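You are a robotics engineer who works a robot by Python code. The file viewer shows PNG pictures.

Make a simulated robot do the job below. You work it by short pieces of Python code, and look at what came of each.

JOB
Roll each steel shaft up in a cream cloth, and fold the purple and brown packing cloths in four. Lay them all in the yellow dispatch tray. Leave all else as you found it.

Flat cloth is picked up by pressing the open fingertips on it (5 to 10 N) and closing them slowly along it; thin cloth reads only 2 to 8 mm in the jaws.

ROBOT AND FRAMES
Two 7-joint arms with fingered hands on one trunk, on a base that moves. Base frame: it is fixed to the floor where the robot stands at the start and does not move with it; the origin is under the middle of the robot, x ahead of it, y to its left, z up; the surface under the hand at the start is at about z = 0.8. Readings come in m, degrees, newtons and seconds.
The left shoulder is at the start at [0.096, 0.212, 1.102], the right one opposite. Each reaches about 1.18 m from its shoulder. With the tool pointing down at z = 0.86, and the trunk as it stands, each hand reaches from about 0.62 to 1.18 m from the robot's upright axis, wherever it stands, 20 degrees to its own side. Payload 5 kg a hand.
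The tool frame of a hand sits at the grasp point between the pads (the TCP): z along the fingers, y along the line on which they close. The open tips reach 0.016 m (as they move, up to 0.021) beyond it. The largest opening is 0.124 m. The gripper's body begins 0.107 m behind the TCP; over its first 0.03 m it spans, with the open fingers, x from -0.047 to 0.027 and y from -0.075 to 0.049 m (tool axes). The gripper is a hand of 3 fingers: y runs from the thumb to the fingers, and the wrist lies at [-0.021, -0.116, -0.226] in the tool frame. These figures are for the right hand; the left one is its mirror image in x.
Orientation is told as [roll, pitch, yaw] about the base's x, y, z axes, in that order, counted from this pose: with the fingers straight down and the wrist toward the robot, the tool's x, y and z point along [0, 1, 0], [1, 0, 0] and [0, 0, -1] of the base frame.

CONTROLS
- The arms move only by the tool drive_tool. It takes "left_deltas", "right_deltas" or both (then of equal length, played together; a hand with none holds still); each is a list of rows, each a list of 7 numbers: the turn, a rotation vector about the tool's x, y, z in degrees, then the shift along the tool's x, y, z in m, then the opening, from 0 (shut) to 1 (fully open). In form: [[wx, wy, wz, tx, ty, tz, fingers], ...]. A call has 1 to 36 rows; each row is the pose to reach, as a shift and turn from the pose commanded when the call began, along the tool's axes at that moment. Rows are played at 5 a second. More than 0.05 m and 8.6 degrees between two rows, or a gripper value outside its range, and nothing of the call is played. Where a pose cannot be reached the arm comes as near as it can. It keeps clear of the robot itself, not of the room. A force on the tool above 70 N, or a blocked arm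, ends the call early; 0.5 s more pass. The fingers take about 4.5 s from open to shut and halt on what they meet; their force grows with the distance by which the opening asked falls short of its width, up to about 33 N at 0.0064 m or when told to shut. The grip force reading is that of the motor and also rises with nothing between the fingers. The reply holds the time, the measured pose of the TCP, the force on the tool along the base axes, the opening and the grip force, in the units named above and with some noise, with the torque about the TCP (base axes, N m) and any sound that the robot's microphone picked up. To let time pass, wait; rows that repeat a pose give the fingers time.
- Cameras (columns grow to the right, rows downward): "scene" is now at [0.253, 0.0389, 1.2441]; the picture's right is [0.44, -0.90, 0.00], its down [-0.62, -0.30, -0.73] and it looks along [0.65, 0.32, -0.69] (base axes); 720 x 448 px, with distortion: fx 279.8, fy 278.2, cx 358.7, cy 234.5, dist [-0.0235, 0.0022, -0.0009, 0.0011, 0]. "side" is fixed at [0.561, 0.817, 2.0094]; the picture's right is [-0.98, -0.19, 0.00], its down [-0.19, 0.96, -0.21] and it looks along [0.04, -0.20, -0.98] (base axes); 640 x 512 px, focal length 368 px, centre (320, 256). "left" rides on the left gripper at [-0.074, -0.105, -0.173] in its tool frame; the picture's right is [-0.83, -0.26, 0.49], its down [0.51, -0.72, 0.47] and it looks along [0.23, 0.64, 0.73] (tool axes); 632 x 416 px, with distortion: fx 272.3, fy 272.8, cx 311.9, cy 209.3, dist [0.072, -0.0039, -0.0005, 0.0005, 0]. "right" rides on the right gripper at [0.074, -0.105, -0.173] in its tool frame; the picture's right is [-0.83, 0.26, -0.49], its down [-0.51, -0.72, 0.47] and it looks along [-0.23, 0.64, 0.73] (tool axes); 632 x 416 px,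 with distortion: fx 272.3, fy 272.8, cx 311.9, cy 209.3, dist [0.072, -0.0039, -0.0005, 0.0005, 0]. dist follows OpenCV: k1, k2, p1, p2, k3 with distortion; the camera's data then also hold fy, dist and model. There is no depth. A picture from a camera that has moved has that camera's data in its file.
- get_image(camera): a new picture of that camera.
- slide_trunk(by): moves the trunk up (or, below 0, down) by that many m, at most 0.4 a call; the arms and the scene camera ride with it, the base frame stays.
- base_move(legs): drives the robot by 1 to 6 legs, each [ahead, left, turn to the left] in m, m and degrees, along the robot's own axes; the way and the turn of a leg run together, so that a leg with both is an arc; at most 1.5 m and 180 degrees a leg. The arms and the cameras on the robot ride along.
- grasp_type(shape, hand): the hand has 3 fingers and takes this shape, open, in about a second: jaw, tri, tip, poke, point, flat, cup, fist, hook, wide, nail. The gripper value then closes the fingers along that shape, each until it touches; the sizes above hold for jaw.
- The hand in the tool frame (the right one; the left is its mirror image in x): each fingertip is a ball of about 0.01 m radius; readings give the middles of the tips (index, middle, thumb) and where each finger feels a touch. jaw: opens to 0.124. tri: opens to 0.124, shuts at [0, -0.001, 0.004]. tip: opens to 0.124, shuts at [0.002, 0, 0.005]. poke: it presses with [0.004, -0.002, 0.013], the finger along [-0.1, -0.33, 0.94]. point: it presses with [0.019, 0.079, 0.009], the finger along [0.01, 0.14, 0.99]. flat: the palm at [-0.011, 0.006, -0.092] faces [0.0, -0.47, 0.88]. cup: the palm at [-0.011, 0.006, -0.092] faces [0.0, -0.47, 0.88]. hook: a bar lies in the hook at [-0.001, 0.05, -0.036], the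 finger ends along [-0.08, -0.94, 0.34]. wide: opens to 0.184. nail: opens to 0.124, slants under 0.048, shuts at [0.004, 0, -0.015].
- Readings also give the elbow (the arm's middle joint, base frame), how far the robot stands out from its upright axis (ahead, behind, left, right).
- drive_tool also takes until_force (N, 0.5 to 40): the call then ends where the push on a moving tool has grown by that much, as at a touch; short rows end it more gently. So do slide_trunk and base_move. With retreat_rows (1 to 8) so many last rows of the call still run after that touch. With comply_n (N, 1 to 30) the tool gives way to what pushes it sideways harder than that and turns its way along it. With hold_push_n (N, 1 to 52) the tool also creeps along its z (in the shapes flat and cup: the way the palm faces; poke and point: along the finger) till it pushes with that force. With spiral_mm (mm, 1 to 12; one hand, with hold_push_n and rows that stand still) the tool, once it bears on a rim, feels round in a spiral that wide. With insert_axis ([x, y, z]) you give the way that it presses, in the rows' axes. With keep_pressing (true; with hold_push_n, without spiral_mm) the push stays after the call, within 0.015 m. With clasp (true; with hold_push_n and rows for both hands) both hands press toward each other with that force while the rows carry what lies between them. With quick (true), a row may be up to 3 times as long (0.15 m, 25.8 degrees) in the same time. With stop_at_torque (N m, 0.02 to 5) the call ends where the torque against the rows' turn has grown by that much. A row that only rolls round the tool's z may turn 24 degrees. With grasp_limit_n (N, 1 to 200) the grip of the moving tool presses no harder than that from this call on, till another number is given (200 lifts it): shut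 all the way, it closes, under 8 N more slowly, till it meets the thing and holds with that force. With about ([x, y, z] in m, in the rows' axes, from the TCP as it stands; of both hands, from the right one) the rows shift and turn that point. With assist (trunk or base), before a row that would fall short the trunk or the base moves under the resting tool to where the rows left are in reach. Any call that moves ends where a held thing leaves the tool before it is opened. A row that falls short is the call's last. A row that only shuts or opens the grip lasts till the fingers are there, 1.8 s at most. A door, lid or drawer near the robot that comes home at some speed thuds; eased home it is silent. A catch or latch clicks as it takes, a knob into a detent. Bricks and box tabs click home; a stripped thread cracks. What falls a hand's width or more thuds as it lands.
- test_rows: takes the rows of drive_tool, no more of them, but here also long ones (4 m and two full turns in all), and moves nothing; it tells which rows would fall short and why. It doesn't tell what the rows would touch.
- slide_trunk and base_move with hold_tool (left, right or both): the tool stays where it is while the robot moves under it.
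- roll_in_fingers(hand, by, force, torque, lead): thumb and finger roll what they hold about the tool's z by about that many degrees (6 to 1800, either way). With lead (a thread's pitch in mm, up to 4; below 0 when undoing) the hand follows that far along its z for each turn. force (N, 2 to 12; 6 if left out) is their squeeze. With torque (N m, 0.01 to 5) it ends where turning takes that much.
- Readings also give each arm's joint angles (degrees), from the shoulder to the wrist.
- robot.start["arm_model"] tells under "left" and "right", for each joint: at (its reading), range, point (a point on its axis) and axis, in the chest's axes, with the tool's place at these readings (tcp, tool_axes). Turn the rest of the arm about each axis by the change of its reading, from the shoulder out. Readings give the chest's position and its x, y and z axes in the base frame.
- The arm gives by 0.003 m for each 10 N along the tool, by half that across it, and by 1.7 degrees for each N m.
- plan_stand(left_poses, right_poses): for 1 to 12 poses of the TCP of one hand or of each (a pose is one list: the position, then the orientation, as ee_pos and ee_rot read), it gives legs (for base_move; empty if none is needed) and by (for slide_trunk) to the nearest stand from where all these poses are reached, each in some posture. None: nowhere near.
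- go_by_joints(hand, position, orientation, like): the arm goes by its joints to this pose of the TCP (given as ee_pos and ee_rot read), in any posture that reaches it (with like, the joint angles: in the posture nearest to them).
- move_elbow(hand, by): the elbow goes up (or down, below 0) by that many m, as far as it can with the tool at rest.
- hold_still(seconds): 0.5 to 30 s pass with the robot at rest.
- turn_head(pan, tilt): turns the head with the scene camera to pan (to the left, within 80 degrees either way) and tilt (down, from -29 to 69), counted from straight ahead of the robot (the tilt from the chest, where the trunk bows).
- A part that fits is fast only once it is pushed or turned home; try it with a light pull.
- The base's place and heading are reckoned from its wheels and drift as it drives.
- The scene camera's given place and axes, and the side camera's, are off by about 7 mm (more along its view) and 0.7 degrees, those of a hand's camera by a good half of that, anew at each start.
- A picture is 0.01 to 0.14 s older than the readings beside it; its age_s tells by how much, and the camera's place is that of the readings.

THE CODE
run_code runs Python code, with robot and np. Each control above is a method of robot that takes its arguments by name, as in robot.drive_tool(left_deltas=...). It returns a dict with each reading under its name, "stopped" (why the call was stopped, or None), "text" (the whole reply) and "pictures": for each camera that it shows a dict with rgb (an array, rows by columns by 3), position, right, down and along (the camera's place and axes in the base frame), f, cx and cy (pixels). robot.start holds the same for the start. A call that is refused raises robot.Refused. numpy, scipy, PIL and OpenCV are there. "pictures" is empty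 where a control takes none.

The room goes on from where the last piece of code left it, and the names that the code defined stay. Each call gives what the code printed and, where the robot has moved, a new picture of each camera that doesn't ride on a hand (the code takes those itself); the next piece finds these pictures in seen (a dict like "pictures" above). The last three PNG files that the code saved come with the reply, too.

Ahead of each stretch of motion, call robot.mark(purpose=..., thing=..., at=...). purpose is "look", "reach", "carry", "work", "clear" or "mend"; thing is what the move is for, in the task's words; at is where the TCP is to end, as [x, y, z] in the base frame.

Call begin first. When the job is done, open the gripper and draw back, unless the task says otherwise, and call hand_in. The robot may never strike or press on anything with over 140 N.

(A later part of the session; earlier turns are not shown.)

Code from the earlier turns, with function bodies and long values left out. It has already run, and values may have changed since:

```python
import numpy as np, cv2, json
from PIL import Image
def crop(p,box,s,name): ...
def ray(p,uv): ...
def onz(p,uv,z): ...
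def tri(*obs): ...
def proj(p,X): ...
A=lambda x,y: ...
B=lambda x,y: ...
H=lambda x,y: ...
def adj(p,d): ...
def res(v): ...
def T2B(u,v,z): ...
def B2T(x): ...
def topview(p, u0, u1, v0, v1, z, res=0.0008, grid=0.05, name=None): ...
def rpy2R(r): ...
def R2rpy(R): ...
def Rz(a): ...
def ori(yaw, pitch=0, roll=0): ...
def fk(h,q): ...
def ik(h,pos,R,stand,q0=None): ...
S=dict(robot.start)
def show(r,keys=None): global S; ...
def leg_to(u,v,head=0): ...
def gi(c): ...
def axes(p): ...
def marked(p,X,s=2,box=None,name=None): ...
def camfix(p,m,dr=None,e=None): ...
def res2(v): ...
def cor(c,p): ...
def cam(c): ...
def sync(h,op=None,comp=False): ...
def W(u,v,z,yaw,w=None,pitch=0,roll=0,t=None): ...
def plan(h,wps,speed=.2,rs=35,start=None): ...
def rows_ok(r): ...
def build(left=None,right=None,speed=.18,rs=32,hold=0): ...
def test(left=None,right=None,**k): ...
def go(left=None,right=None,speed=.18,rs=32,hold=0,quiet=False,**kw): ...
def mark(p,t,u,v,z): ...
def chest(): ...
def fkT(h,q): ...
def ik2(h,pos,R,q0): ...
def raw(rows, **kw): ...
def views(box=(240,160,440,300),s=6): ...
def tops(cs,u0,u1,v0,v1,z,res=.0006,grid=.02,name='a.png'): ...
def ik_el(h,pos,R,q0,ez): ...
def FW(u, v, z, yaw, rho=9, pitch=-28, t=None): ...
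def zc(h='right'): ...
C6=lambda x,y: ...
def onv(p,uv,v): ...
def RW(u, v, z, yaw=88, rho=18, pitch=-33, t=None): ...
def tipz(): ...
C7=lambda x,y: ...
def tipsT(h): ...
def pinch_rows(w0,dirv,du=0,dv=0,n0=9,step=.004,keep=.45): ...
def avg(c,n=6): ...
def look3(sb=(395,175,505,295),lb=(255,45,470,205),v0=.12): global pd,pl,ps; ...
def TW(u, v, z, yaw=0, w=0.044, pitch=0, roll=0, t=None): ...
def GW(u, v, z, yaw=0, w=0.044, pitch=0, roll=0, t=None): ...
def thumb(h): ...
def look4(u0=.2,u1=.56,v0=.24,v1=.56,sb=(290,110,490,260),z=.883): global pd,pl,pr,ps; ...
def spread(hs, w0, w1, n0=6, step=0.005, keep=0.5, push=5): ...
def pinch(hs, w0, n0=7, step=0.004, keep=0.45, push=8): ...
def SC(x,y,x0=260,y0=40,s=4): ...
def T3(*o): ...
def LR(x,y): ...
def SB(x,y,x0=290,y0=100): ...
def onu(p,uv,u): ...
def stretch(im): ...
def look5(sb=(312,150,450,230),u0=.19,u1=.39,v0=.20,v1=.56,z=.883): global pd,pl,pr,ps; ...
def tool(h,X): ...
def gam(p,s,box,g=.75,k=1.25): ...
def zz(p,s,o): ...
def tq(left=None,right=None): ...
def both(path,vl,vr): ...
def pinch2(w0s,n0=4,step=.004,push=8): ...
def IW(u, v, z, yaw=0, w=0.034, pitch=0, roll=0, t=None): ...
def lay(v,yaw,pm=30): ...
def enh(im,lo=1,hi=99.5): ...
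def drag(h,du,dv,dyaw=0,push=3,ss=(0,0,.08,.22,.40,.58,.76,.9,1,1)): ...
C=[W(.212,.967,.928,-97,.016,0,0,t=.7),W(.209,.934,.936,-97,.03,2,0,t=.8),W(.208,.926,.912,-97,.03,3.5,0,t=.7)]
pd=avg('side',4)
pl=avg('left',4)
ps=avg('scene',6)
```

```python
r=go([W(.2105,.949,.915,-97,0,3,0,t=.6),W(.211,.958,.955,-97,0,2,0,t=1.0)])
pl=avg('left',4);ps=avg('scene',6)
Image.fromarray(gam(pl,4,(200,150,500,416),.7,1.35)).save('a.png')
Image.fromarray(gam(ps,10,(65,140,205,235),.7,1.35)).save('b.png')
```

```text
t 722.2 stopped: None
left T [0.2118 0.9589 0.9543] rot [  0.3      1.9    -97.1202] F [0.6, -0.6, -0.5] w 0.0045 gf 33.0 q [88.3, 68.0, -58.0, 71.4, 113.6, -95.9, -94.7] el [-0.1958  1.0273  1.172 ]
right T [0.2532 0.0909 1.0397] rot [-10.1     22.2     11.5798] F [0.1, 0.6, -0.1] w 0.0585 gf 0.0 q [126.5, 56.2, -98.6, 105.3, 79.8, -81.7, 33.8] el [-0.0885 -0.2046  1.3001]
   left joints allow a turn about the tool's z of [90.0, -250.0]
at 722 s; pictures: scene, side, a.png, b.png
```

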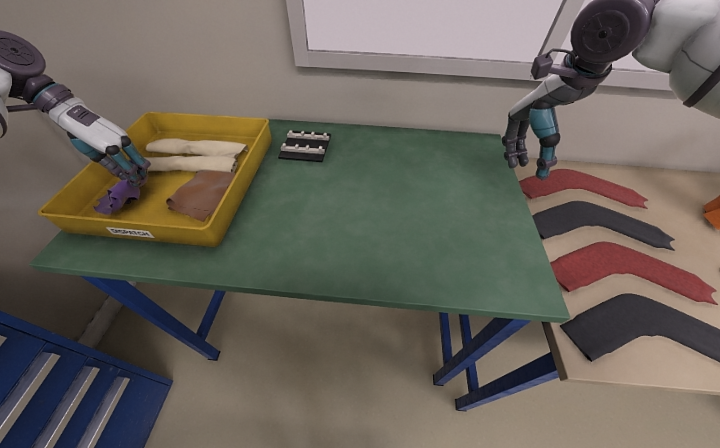

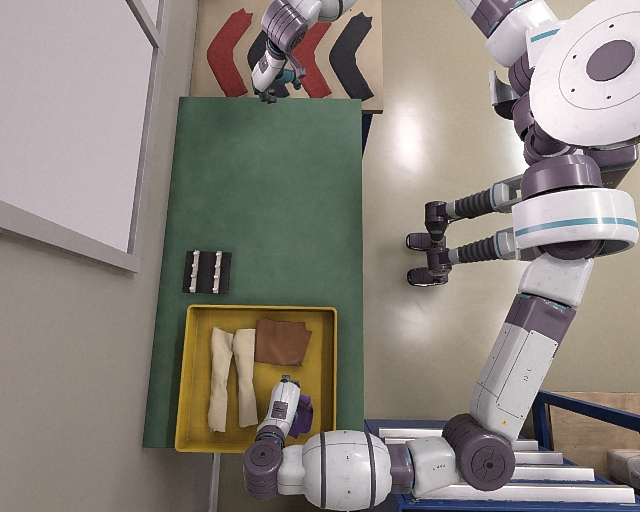

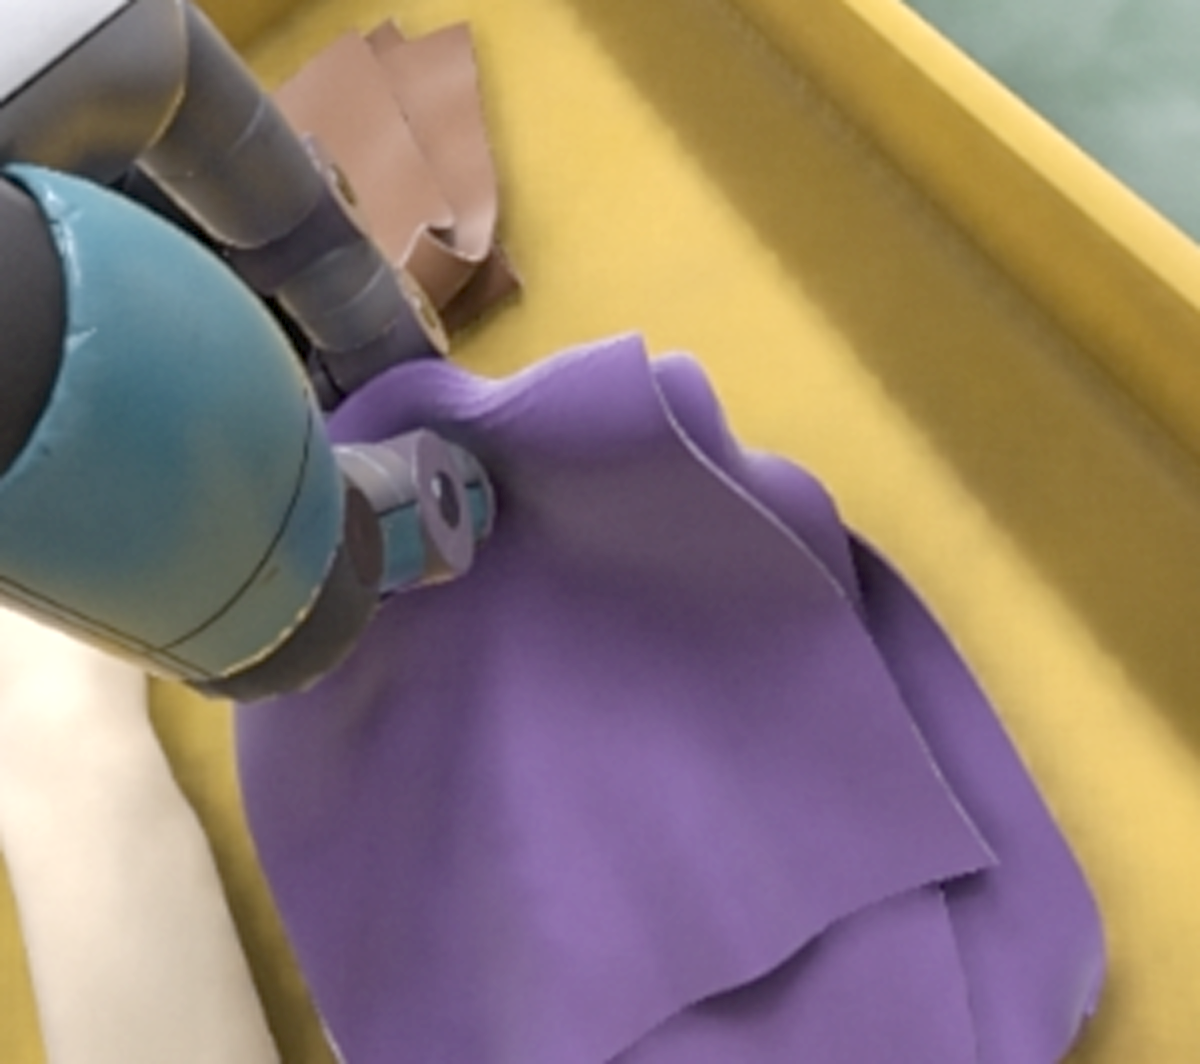

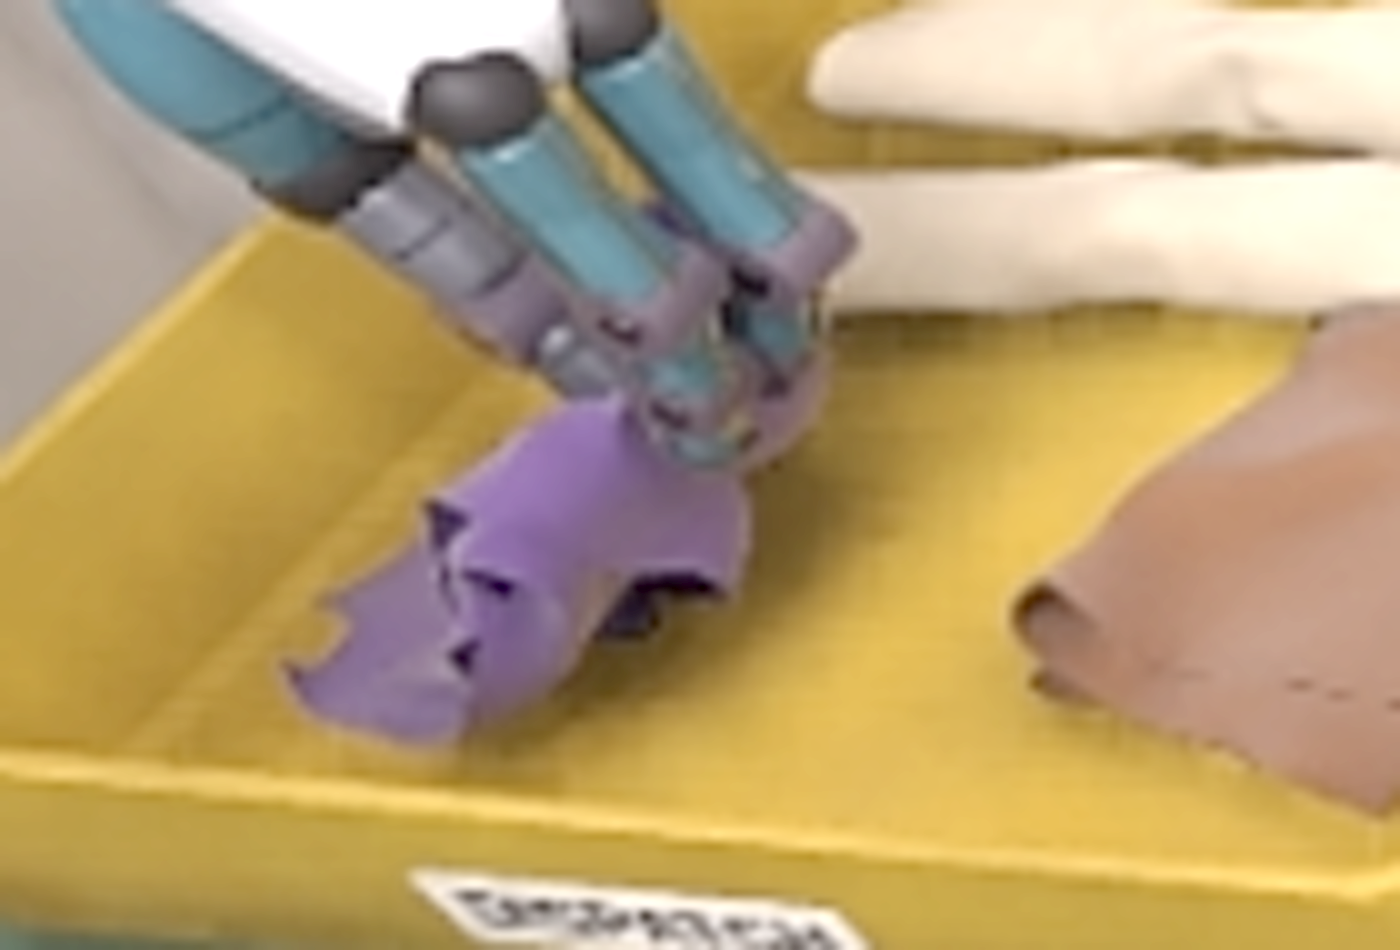

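```python
C=[W(.212,.985,1.02,-97,0,1,0,t=1.1),W(.212,1.0,1.085,-97,0,0,0,t=1.2)]
print(tq(C))
r=go(C)
pl=avg('left',4);ps=avg('scene',6);pd=avg('side',4)
Image.fromarray(gam(pl,4,(200,150,500,416),.7,1.35)).save('a.png')
Image.fromarray(gam(ps,9,(10,100,170,235),.7,1.35)).save('b.png')
```

```text
12 every row is in reach
t 725.1 stopped: None
left T [0.2129 1.0012 1.084 ] rot [ -0.2     -0.3    -97.1202] F [0.7, -0.8, -0.6] w 0.0045 gf 33.1 q [99.7, 66.3, -55.3, 62.8, 113.5, -110.4, -92.9] el [-0.1725  1.0221  1.2099]
right T [0.2534 0.091  1.0395] rot [-10.1     22.2     11.5798] F [0.1, 0.2, 0.0] w 0.0585 gf 0.0 q [126.5, 56.2, -98.6, 105.3, 79.8, -81.7, 33.8] el [-0.0885 -0.2046  1.3001]
   left joints allow a turn about the tool's z of [70.0, -190.0]
at 726 s; pictures: scene, side, a.png, b.png
```

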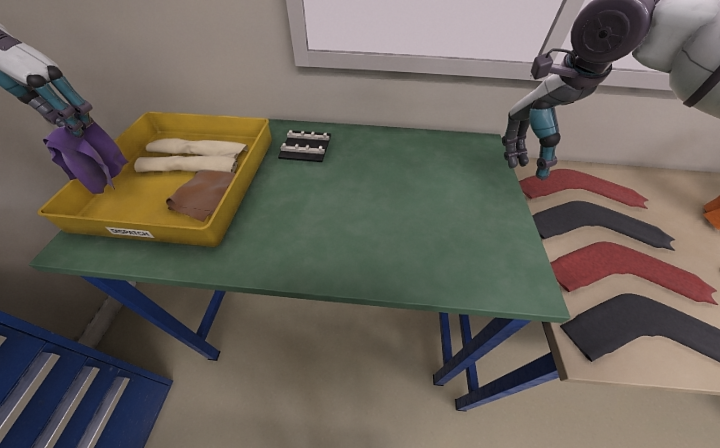

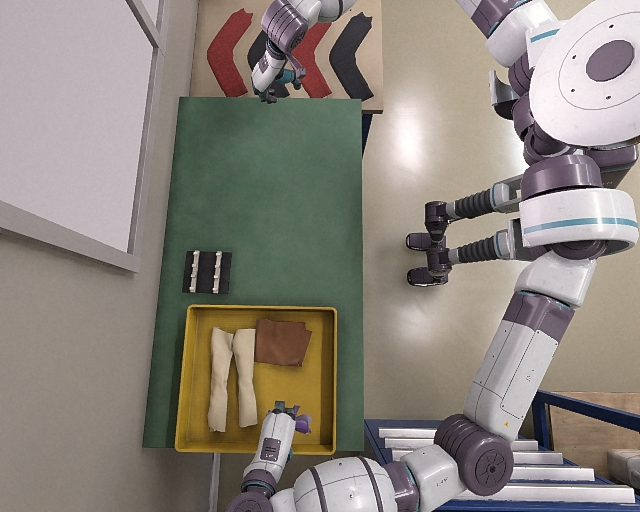

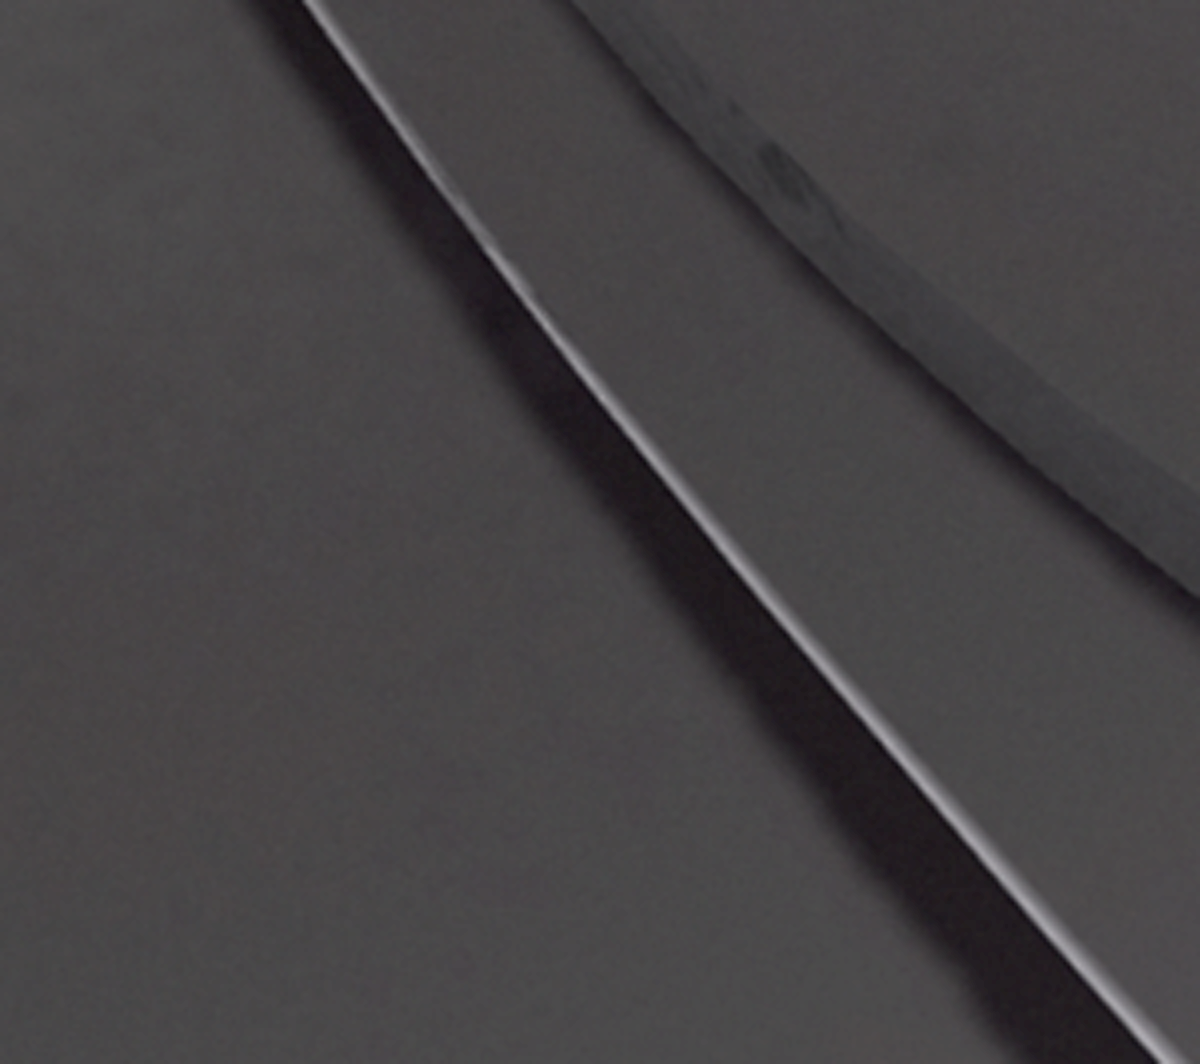

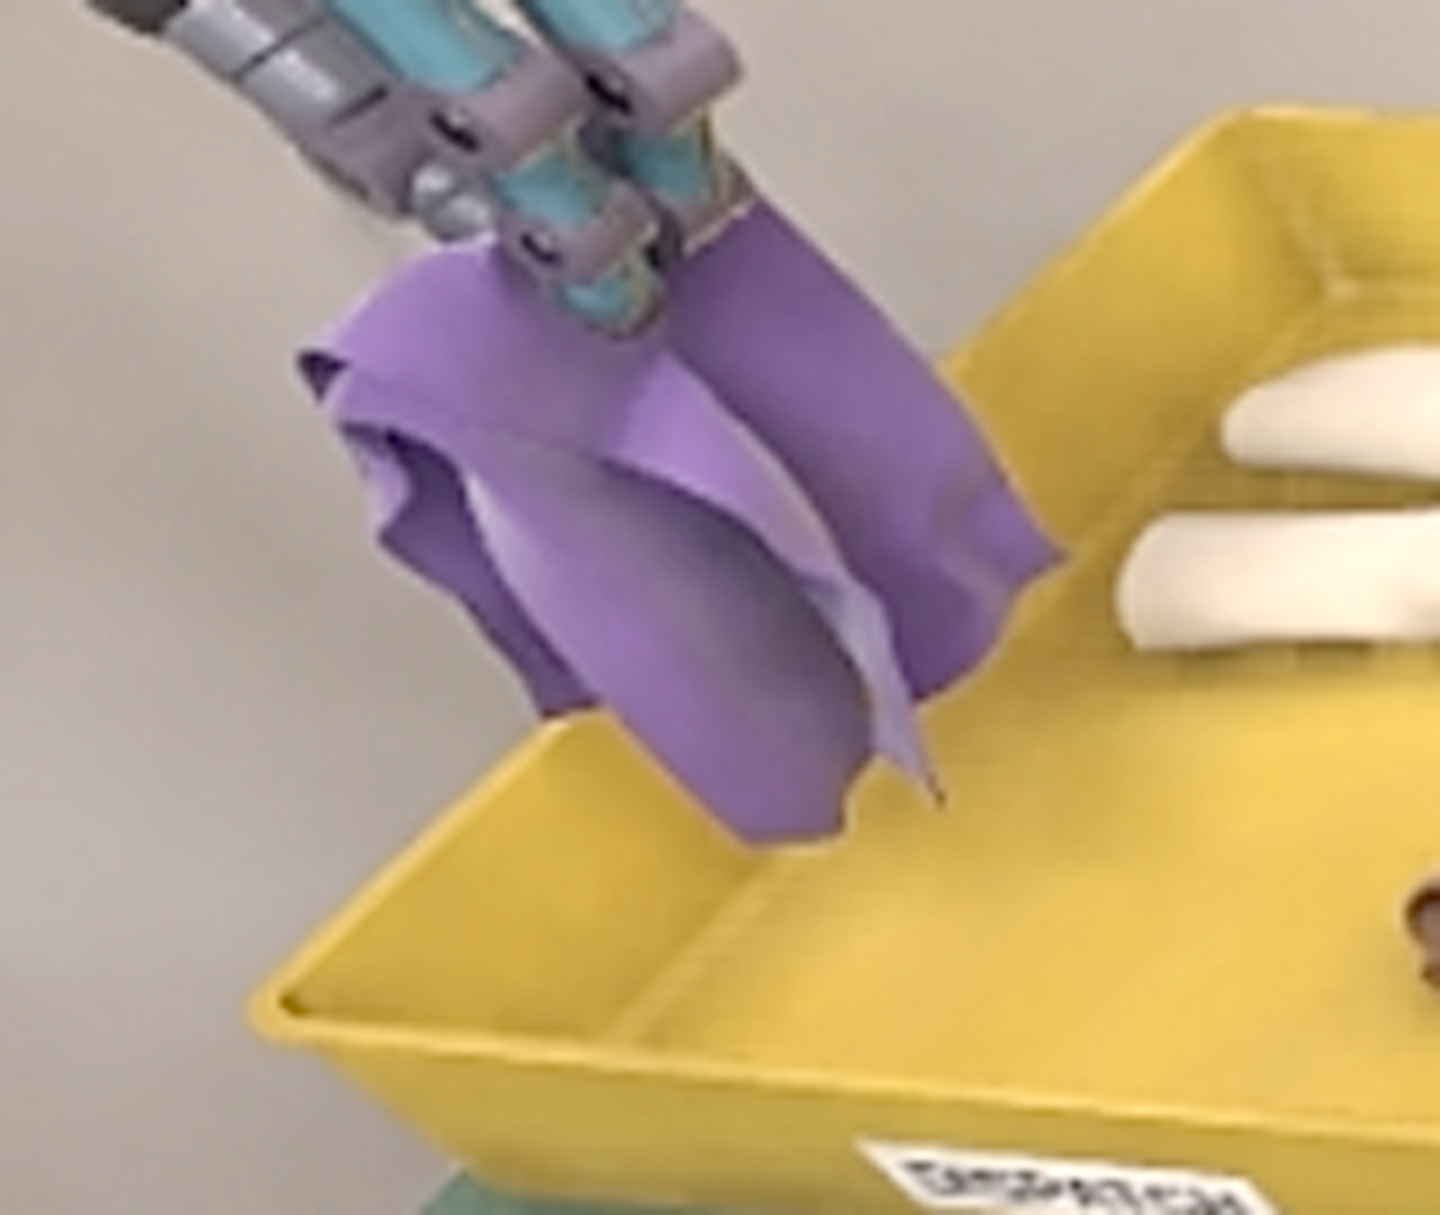

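```python
mark('mend','purple packing cloth',.278,.975,.918)
C=[W(.185,.995,1.12,-72,0,0,0,t=1.0),W(.085,.98,1.128,-28,0,2,0,t=1.6),W(.02,.975,1.10,-3,0,5,0,t=1.1),W(.015,.975,1.055,0,0,8,0,t=.8)]
v=.975
C2=[W(.05,v,1.035,0,0,11,0,t=.7),W(.11,v,1.018,0,0,14,0,t=.9),W(.175,v,.988,0,0,18,0,t=1.1),W(.232,v,.950,0,0,21,0,t=1.1),W(.277,v,.921,0,0,24,0,t=1.0)]
print(tq(C),tq(C+C2))
```

```text
23 every row is in reach 47 every row is in reach
at 726 s; pictures: scene, side
```

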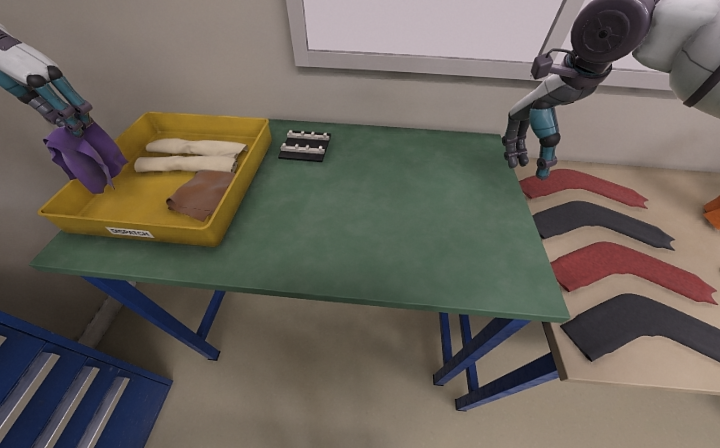

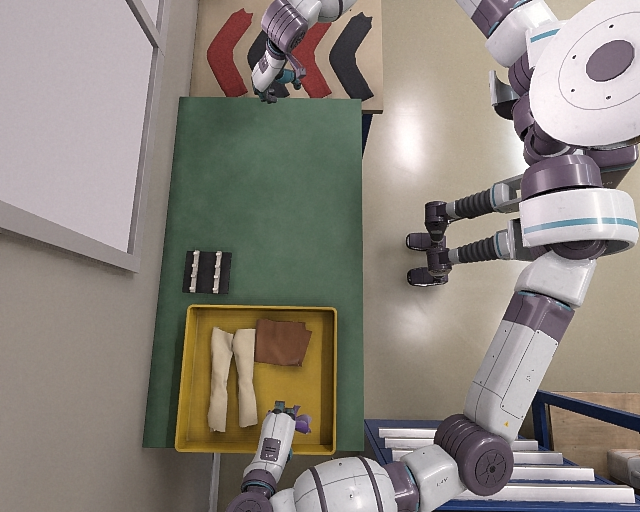

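```python
r=go(C)
pl=avg('left',4);ps=avg('scene',6);pd=avg('side',4)
Image.fromarray(gam(pl,3,(150,100,632,416),.7,1.35)).save('a.png')
Image.fromarray(gam(ps,6,(0,100,220,290),.7,1.35)).save('b.png')
```

```text
t 730.7 stopped: None
left T [0.0159 0.9764 1.0542] rot [ 0.      8.1    -0.3202] F [0.8, -0.6, -0.7] w 0.0 gf 32.7 q [86.1, 111.2, -63.1, 121.0, 91.7, -55.2, 13.6] el [-0.5044  1.0512  1.3381]
right T [0.2532 0.0909 1.0397] rot [-10.1     22.2     11.5798] F [0.3, 0.5, 0.0] w 0.0585 gf 0.1 q [126.3, 56.2, -98.6, 105.3, 79.7, -81.6, 33.8] el [-0.0886 -0.2047  1.301 ]
   left joints allow a turn about the tool's z of [120.0, -80.0]
at 732 s; pictures: scene, side, a.png, b.png
```

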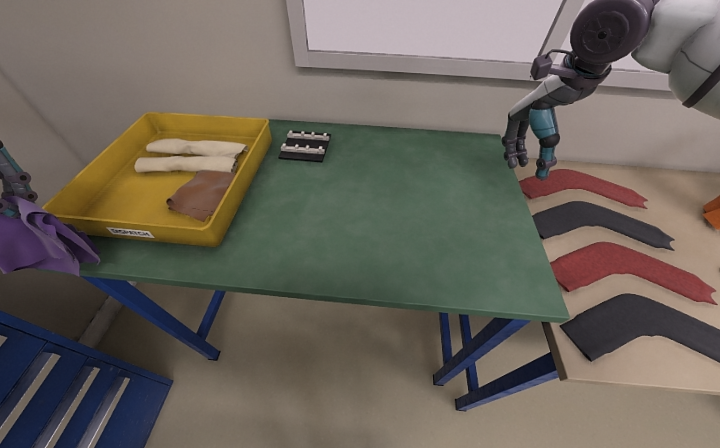

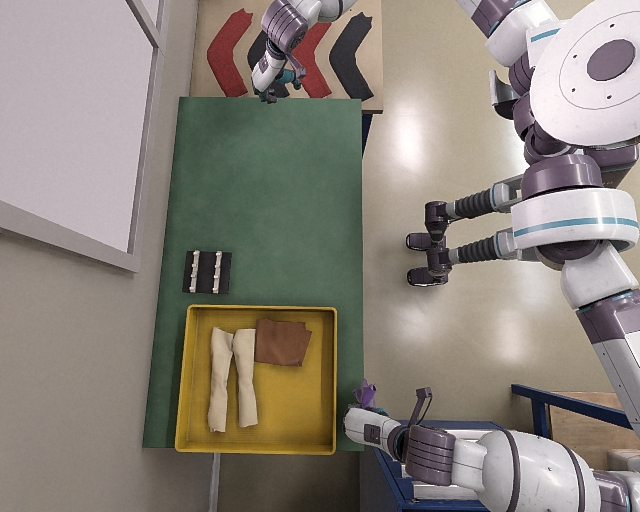

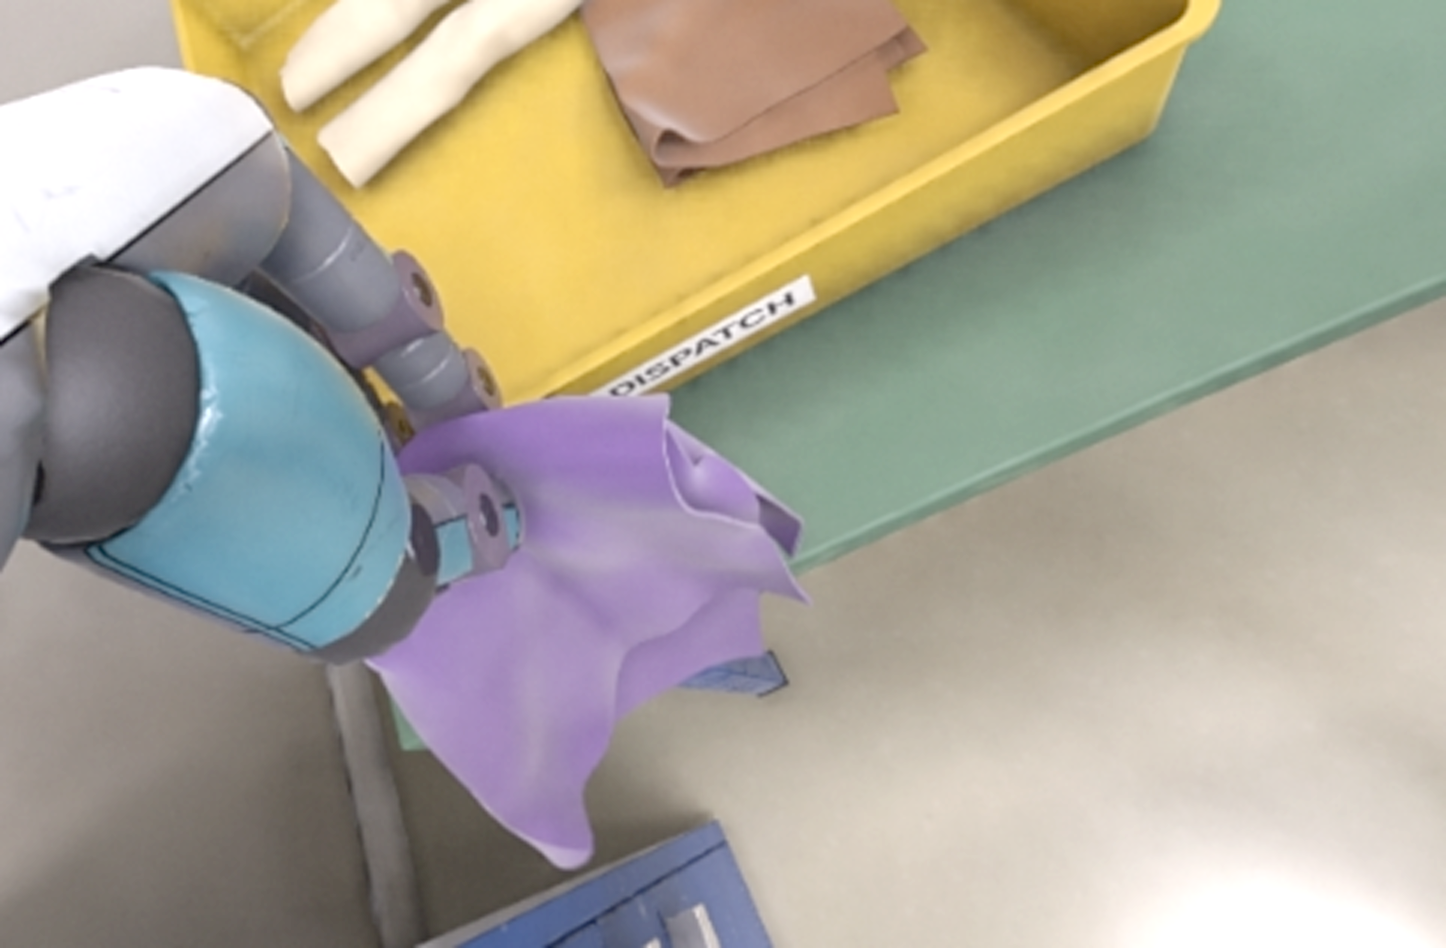

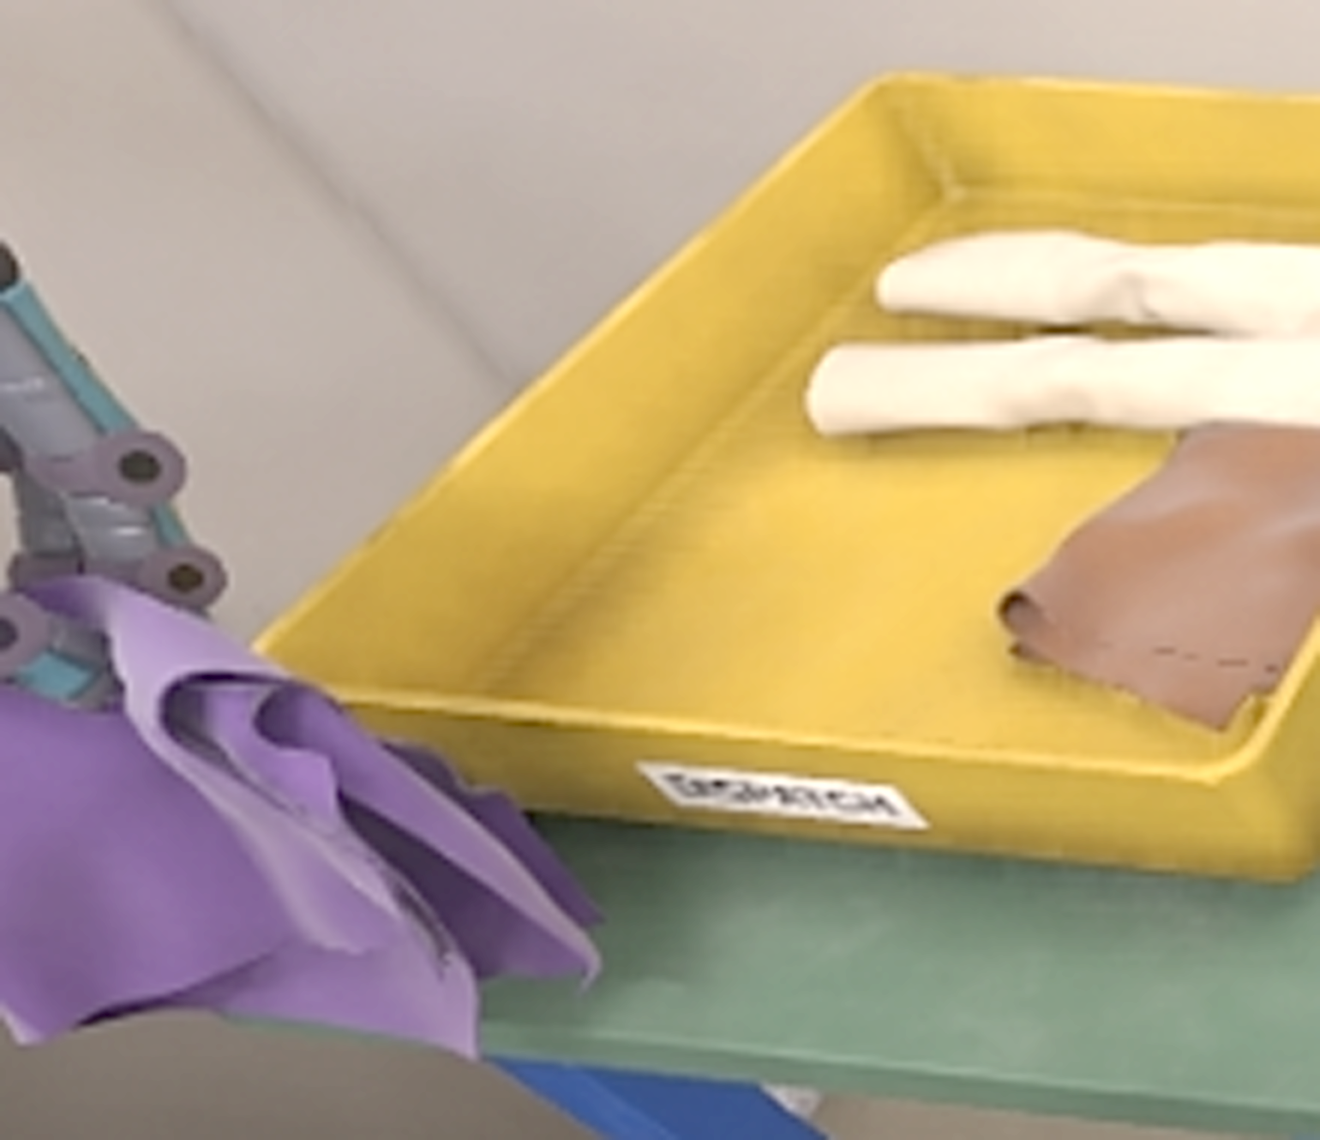

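```python
a=zz(pl,3,(150,100));b=zz(ps,6,(0,100))
print('L4',end=' ');T3(a(808,603),b(360,950))
print('L3',end=' ');T3(a(761,655),b(472,1055))
print('L2',end=' ');T3(a(795,557),b(585,988))
print('foldend',end=' ');T3(a(575,866),b(25,1043))
print('crest end',end=' ');T3(a(667,395),b(200,675))
Image.fromarray(gam(pd,12,(335,370,400,440),.6,1.6)).save('a.png')
```

```text
L4 [-0.0311  0.918   0.995 ] [0.0018 0.0018]
L3 [-0.029   0.9446  0.9245] [0.001 0.001]
L2 [-0.0059  0.9173  0.9312] [0.0002 0.0002]
foldend [-0.0636  1.0128  0.9789] [0.002 0.002]
crest end [0.0027 0.9169 1.0772] [0.0035 0.0035]
at 732 s; pictures: a.png
```

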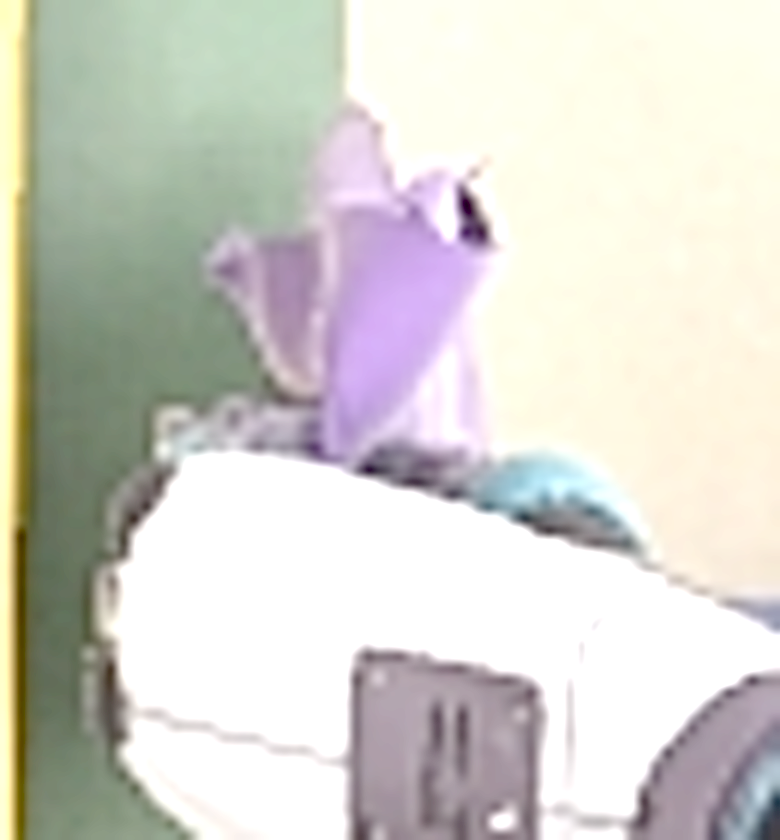

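```python
r=go(C2)
print(tipsT('left'))
pl=avg('left',4);ps=avg('scene',6);pd=avg('side',4)
Image.fromarray(gam(pl,3,(150,100,632,416),.7,1.35)).save('a.png')
Image.fromarray(gam(ps,8,(60,130,240,245),.7,1.35)).save('b.png')
```

```text
t 737.4 stopped: None
left T [0.2783 0.9747 0.9199] rot [-0.2    24.     -0.2202] F [1.1, -0.8, -0.7] w 0.0 gf 33.5 q [88.2, 65.3, -58.9, 76.3, 76.3, -79.5, 7.1] el [-0.1784  1.0171  1.1608]
right T [0.2534 0.0909 1.0396] rot [-10.1     22.2     11.5798] F [0.4, 0.2, -0.3] w 0.0585 gf 0.1 q [126.5, 56.2, -98.5, 105.3, 79.8, -81.7, 33.8] el [-0.0886 -0.2046  1.3   ]
   left joints allow a turn about the tool's z of [80.0, -140.0]
[[0.2887 0.9654 0.9088]
 [0.2819 0.989  0.9155]
 [0.2741 0.9715 0.921 ]]
at 738 s; pictures: scene, side, a.png, b.png
```

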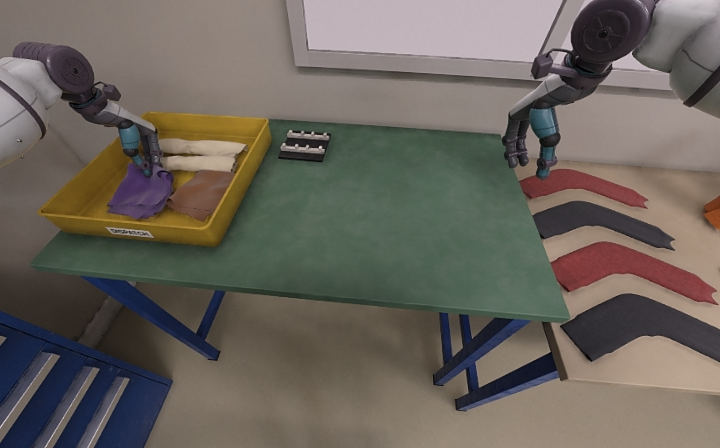

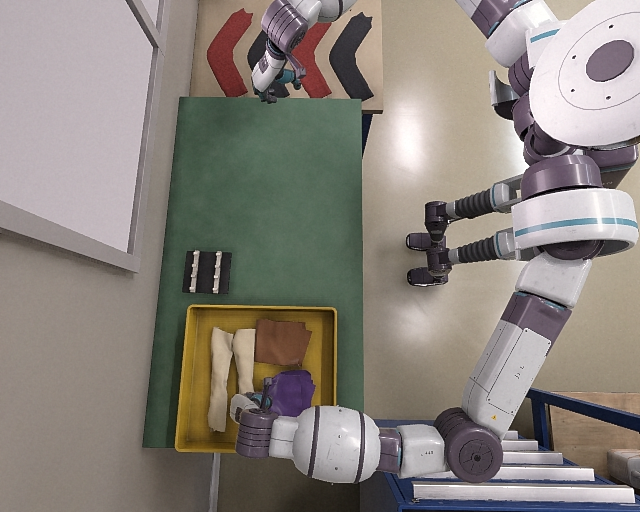

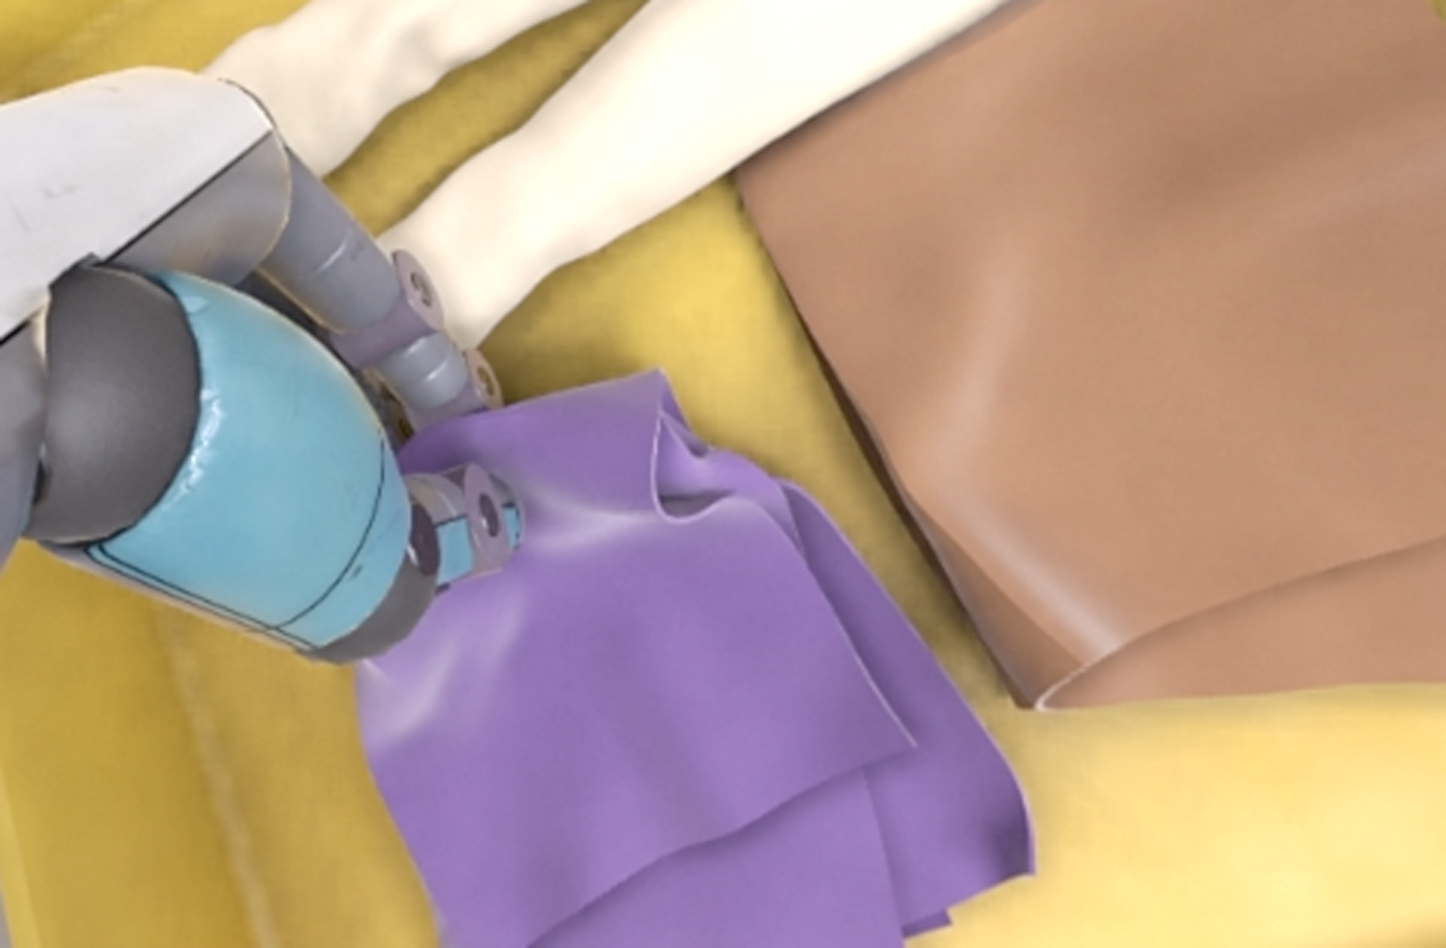

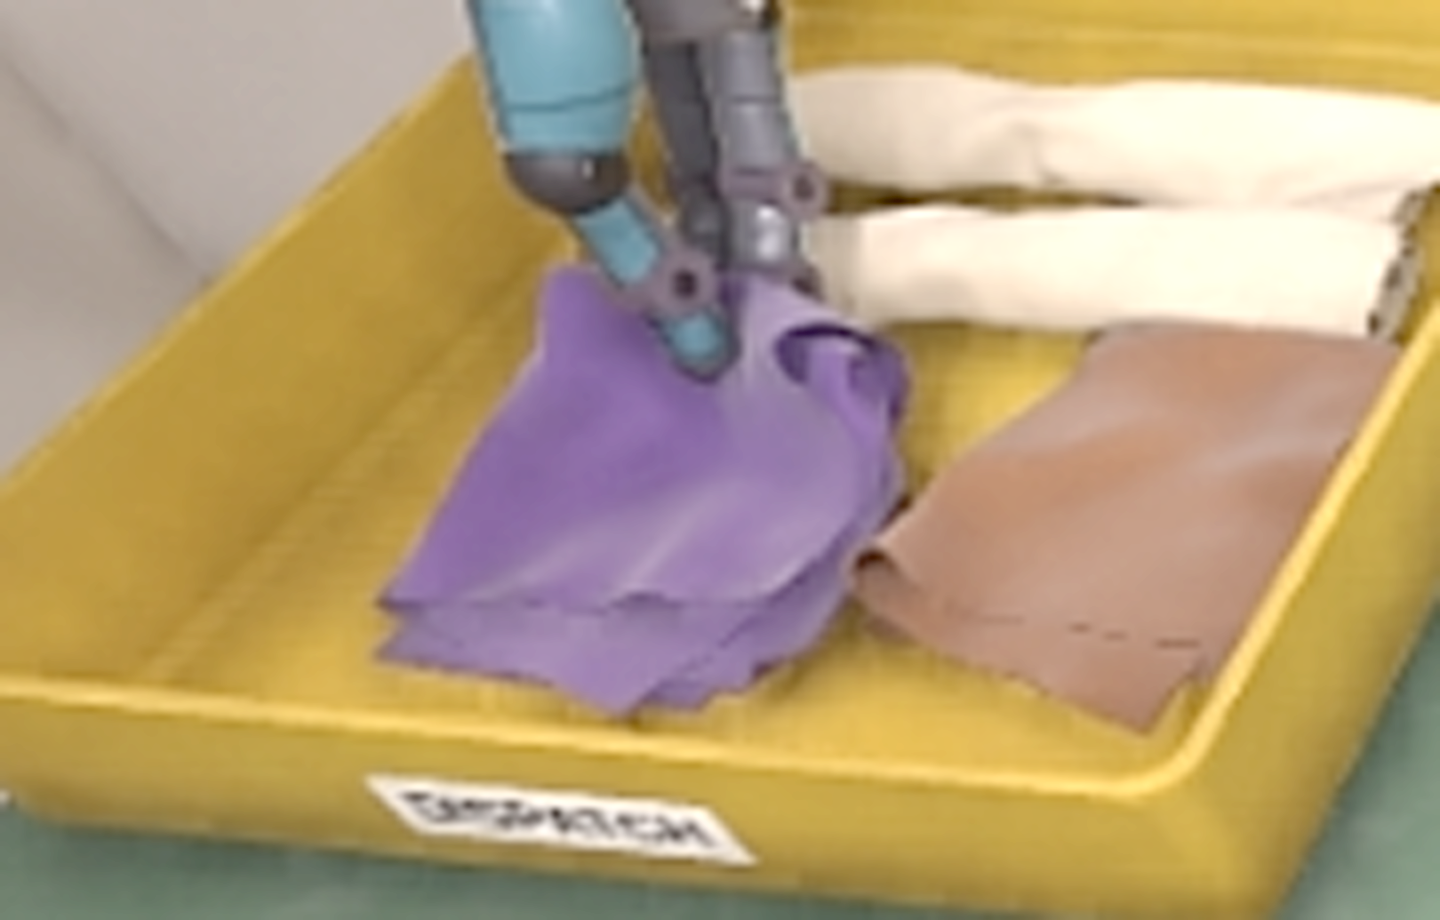

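```python
ps=avg('scene',16);pd=avg('side',16);pl=avg('left',8)
Image.fromarray(np.hstack([stretch(topview(p,.11,.33,.86,1.08,.892,.0004,.02)) for p in (pl,pd,ps)])).save('c.png')
a=zz(pl,3,(150,100));b=zz(ps,8,(60,130))
print('L4',end=' ');T3(a(917,745),b(765,597))
print('L2',end=' ');T3(a(1033,873),b(765,670))
print('L1',end=' ');T3(a(950,923),b(700,707))
for q in((622,716),(378,602),(375,657)):print(B2T(onz(ps,b(*q)[1],.892)),B2T(onz(ps,b(*q)[1],.905)))
Image.fromarray(gam(pd,14,(250,360,330,420),.55,1.7)).save('b.png')
```

```text
L4 [0.1855 0.9135 0.9042] [0.0052 0.0052]
L2 [0.159  0.9049 0.9   ] [0.0019 0.0019]
L1 [0.1508 0.9263 0.8898] [0.0024 0.0024]
[0.1425 0.9479 0.892 ] [0.1326 0.9334 0.905 ]
[0.1786 1.052  0.892 ] [0.1678 1.0348 0.905 ]
[0.1568 1.0378 0.892 ] [0.1466 1.021  0.905 ]
at 738 s; pictures: c.png, b.png
```

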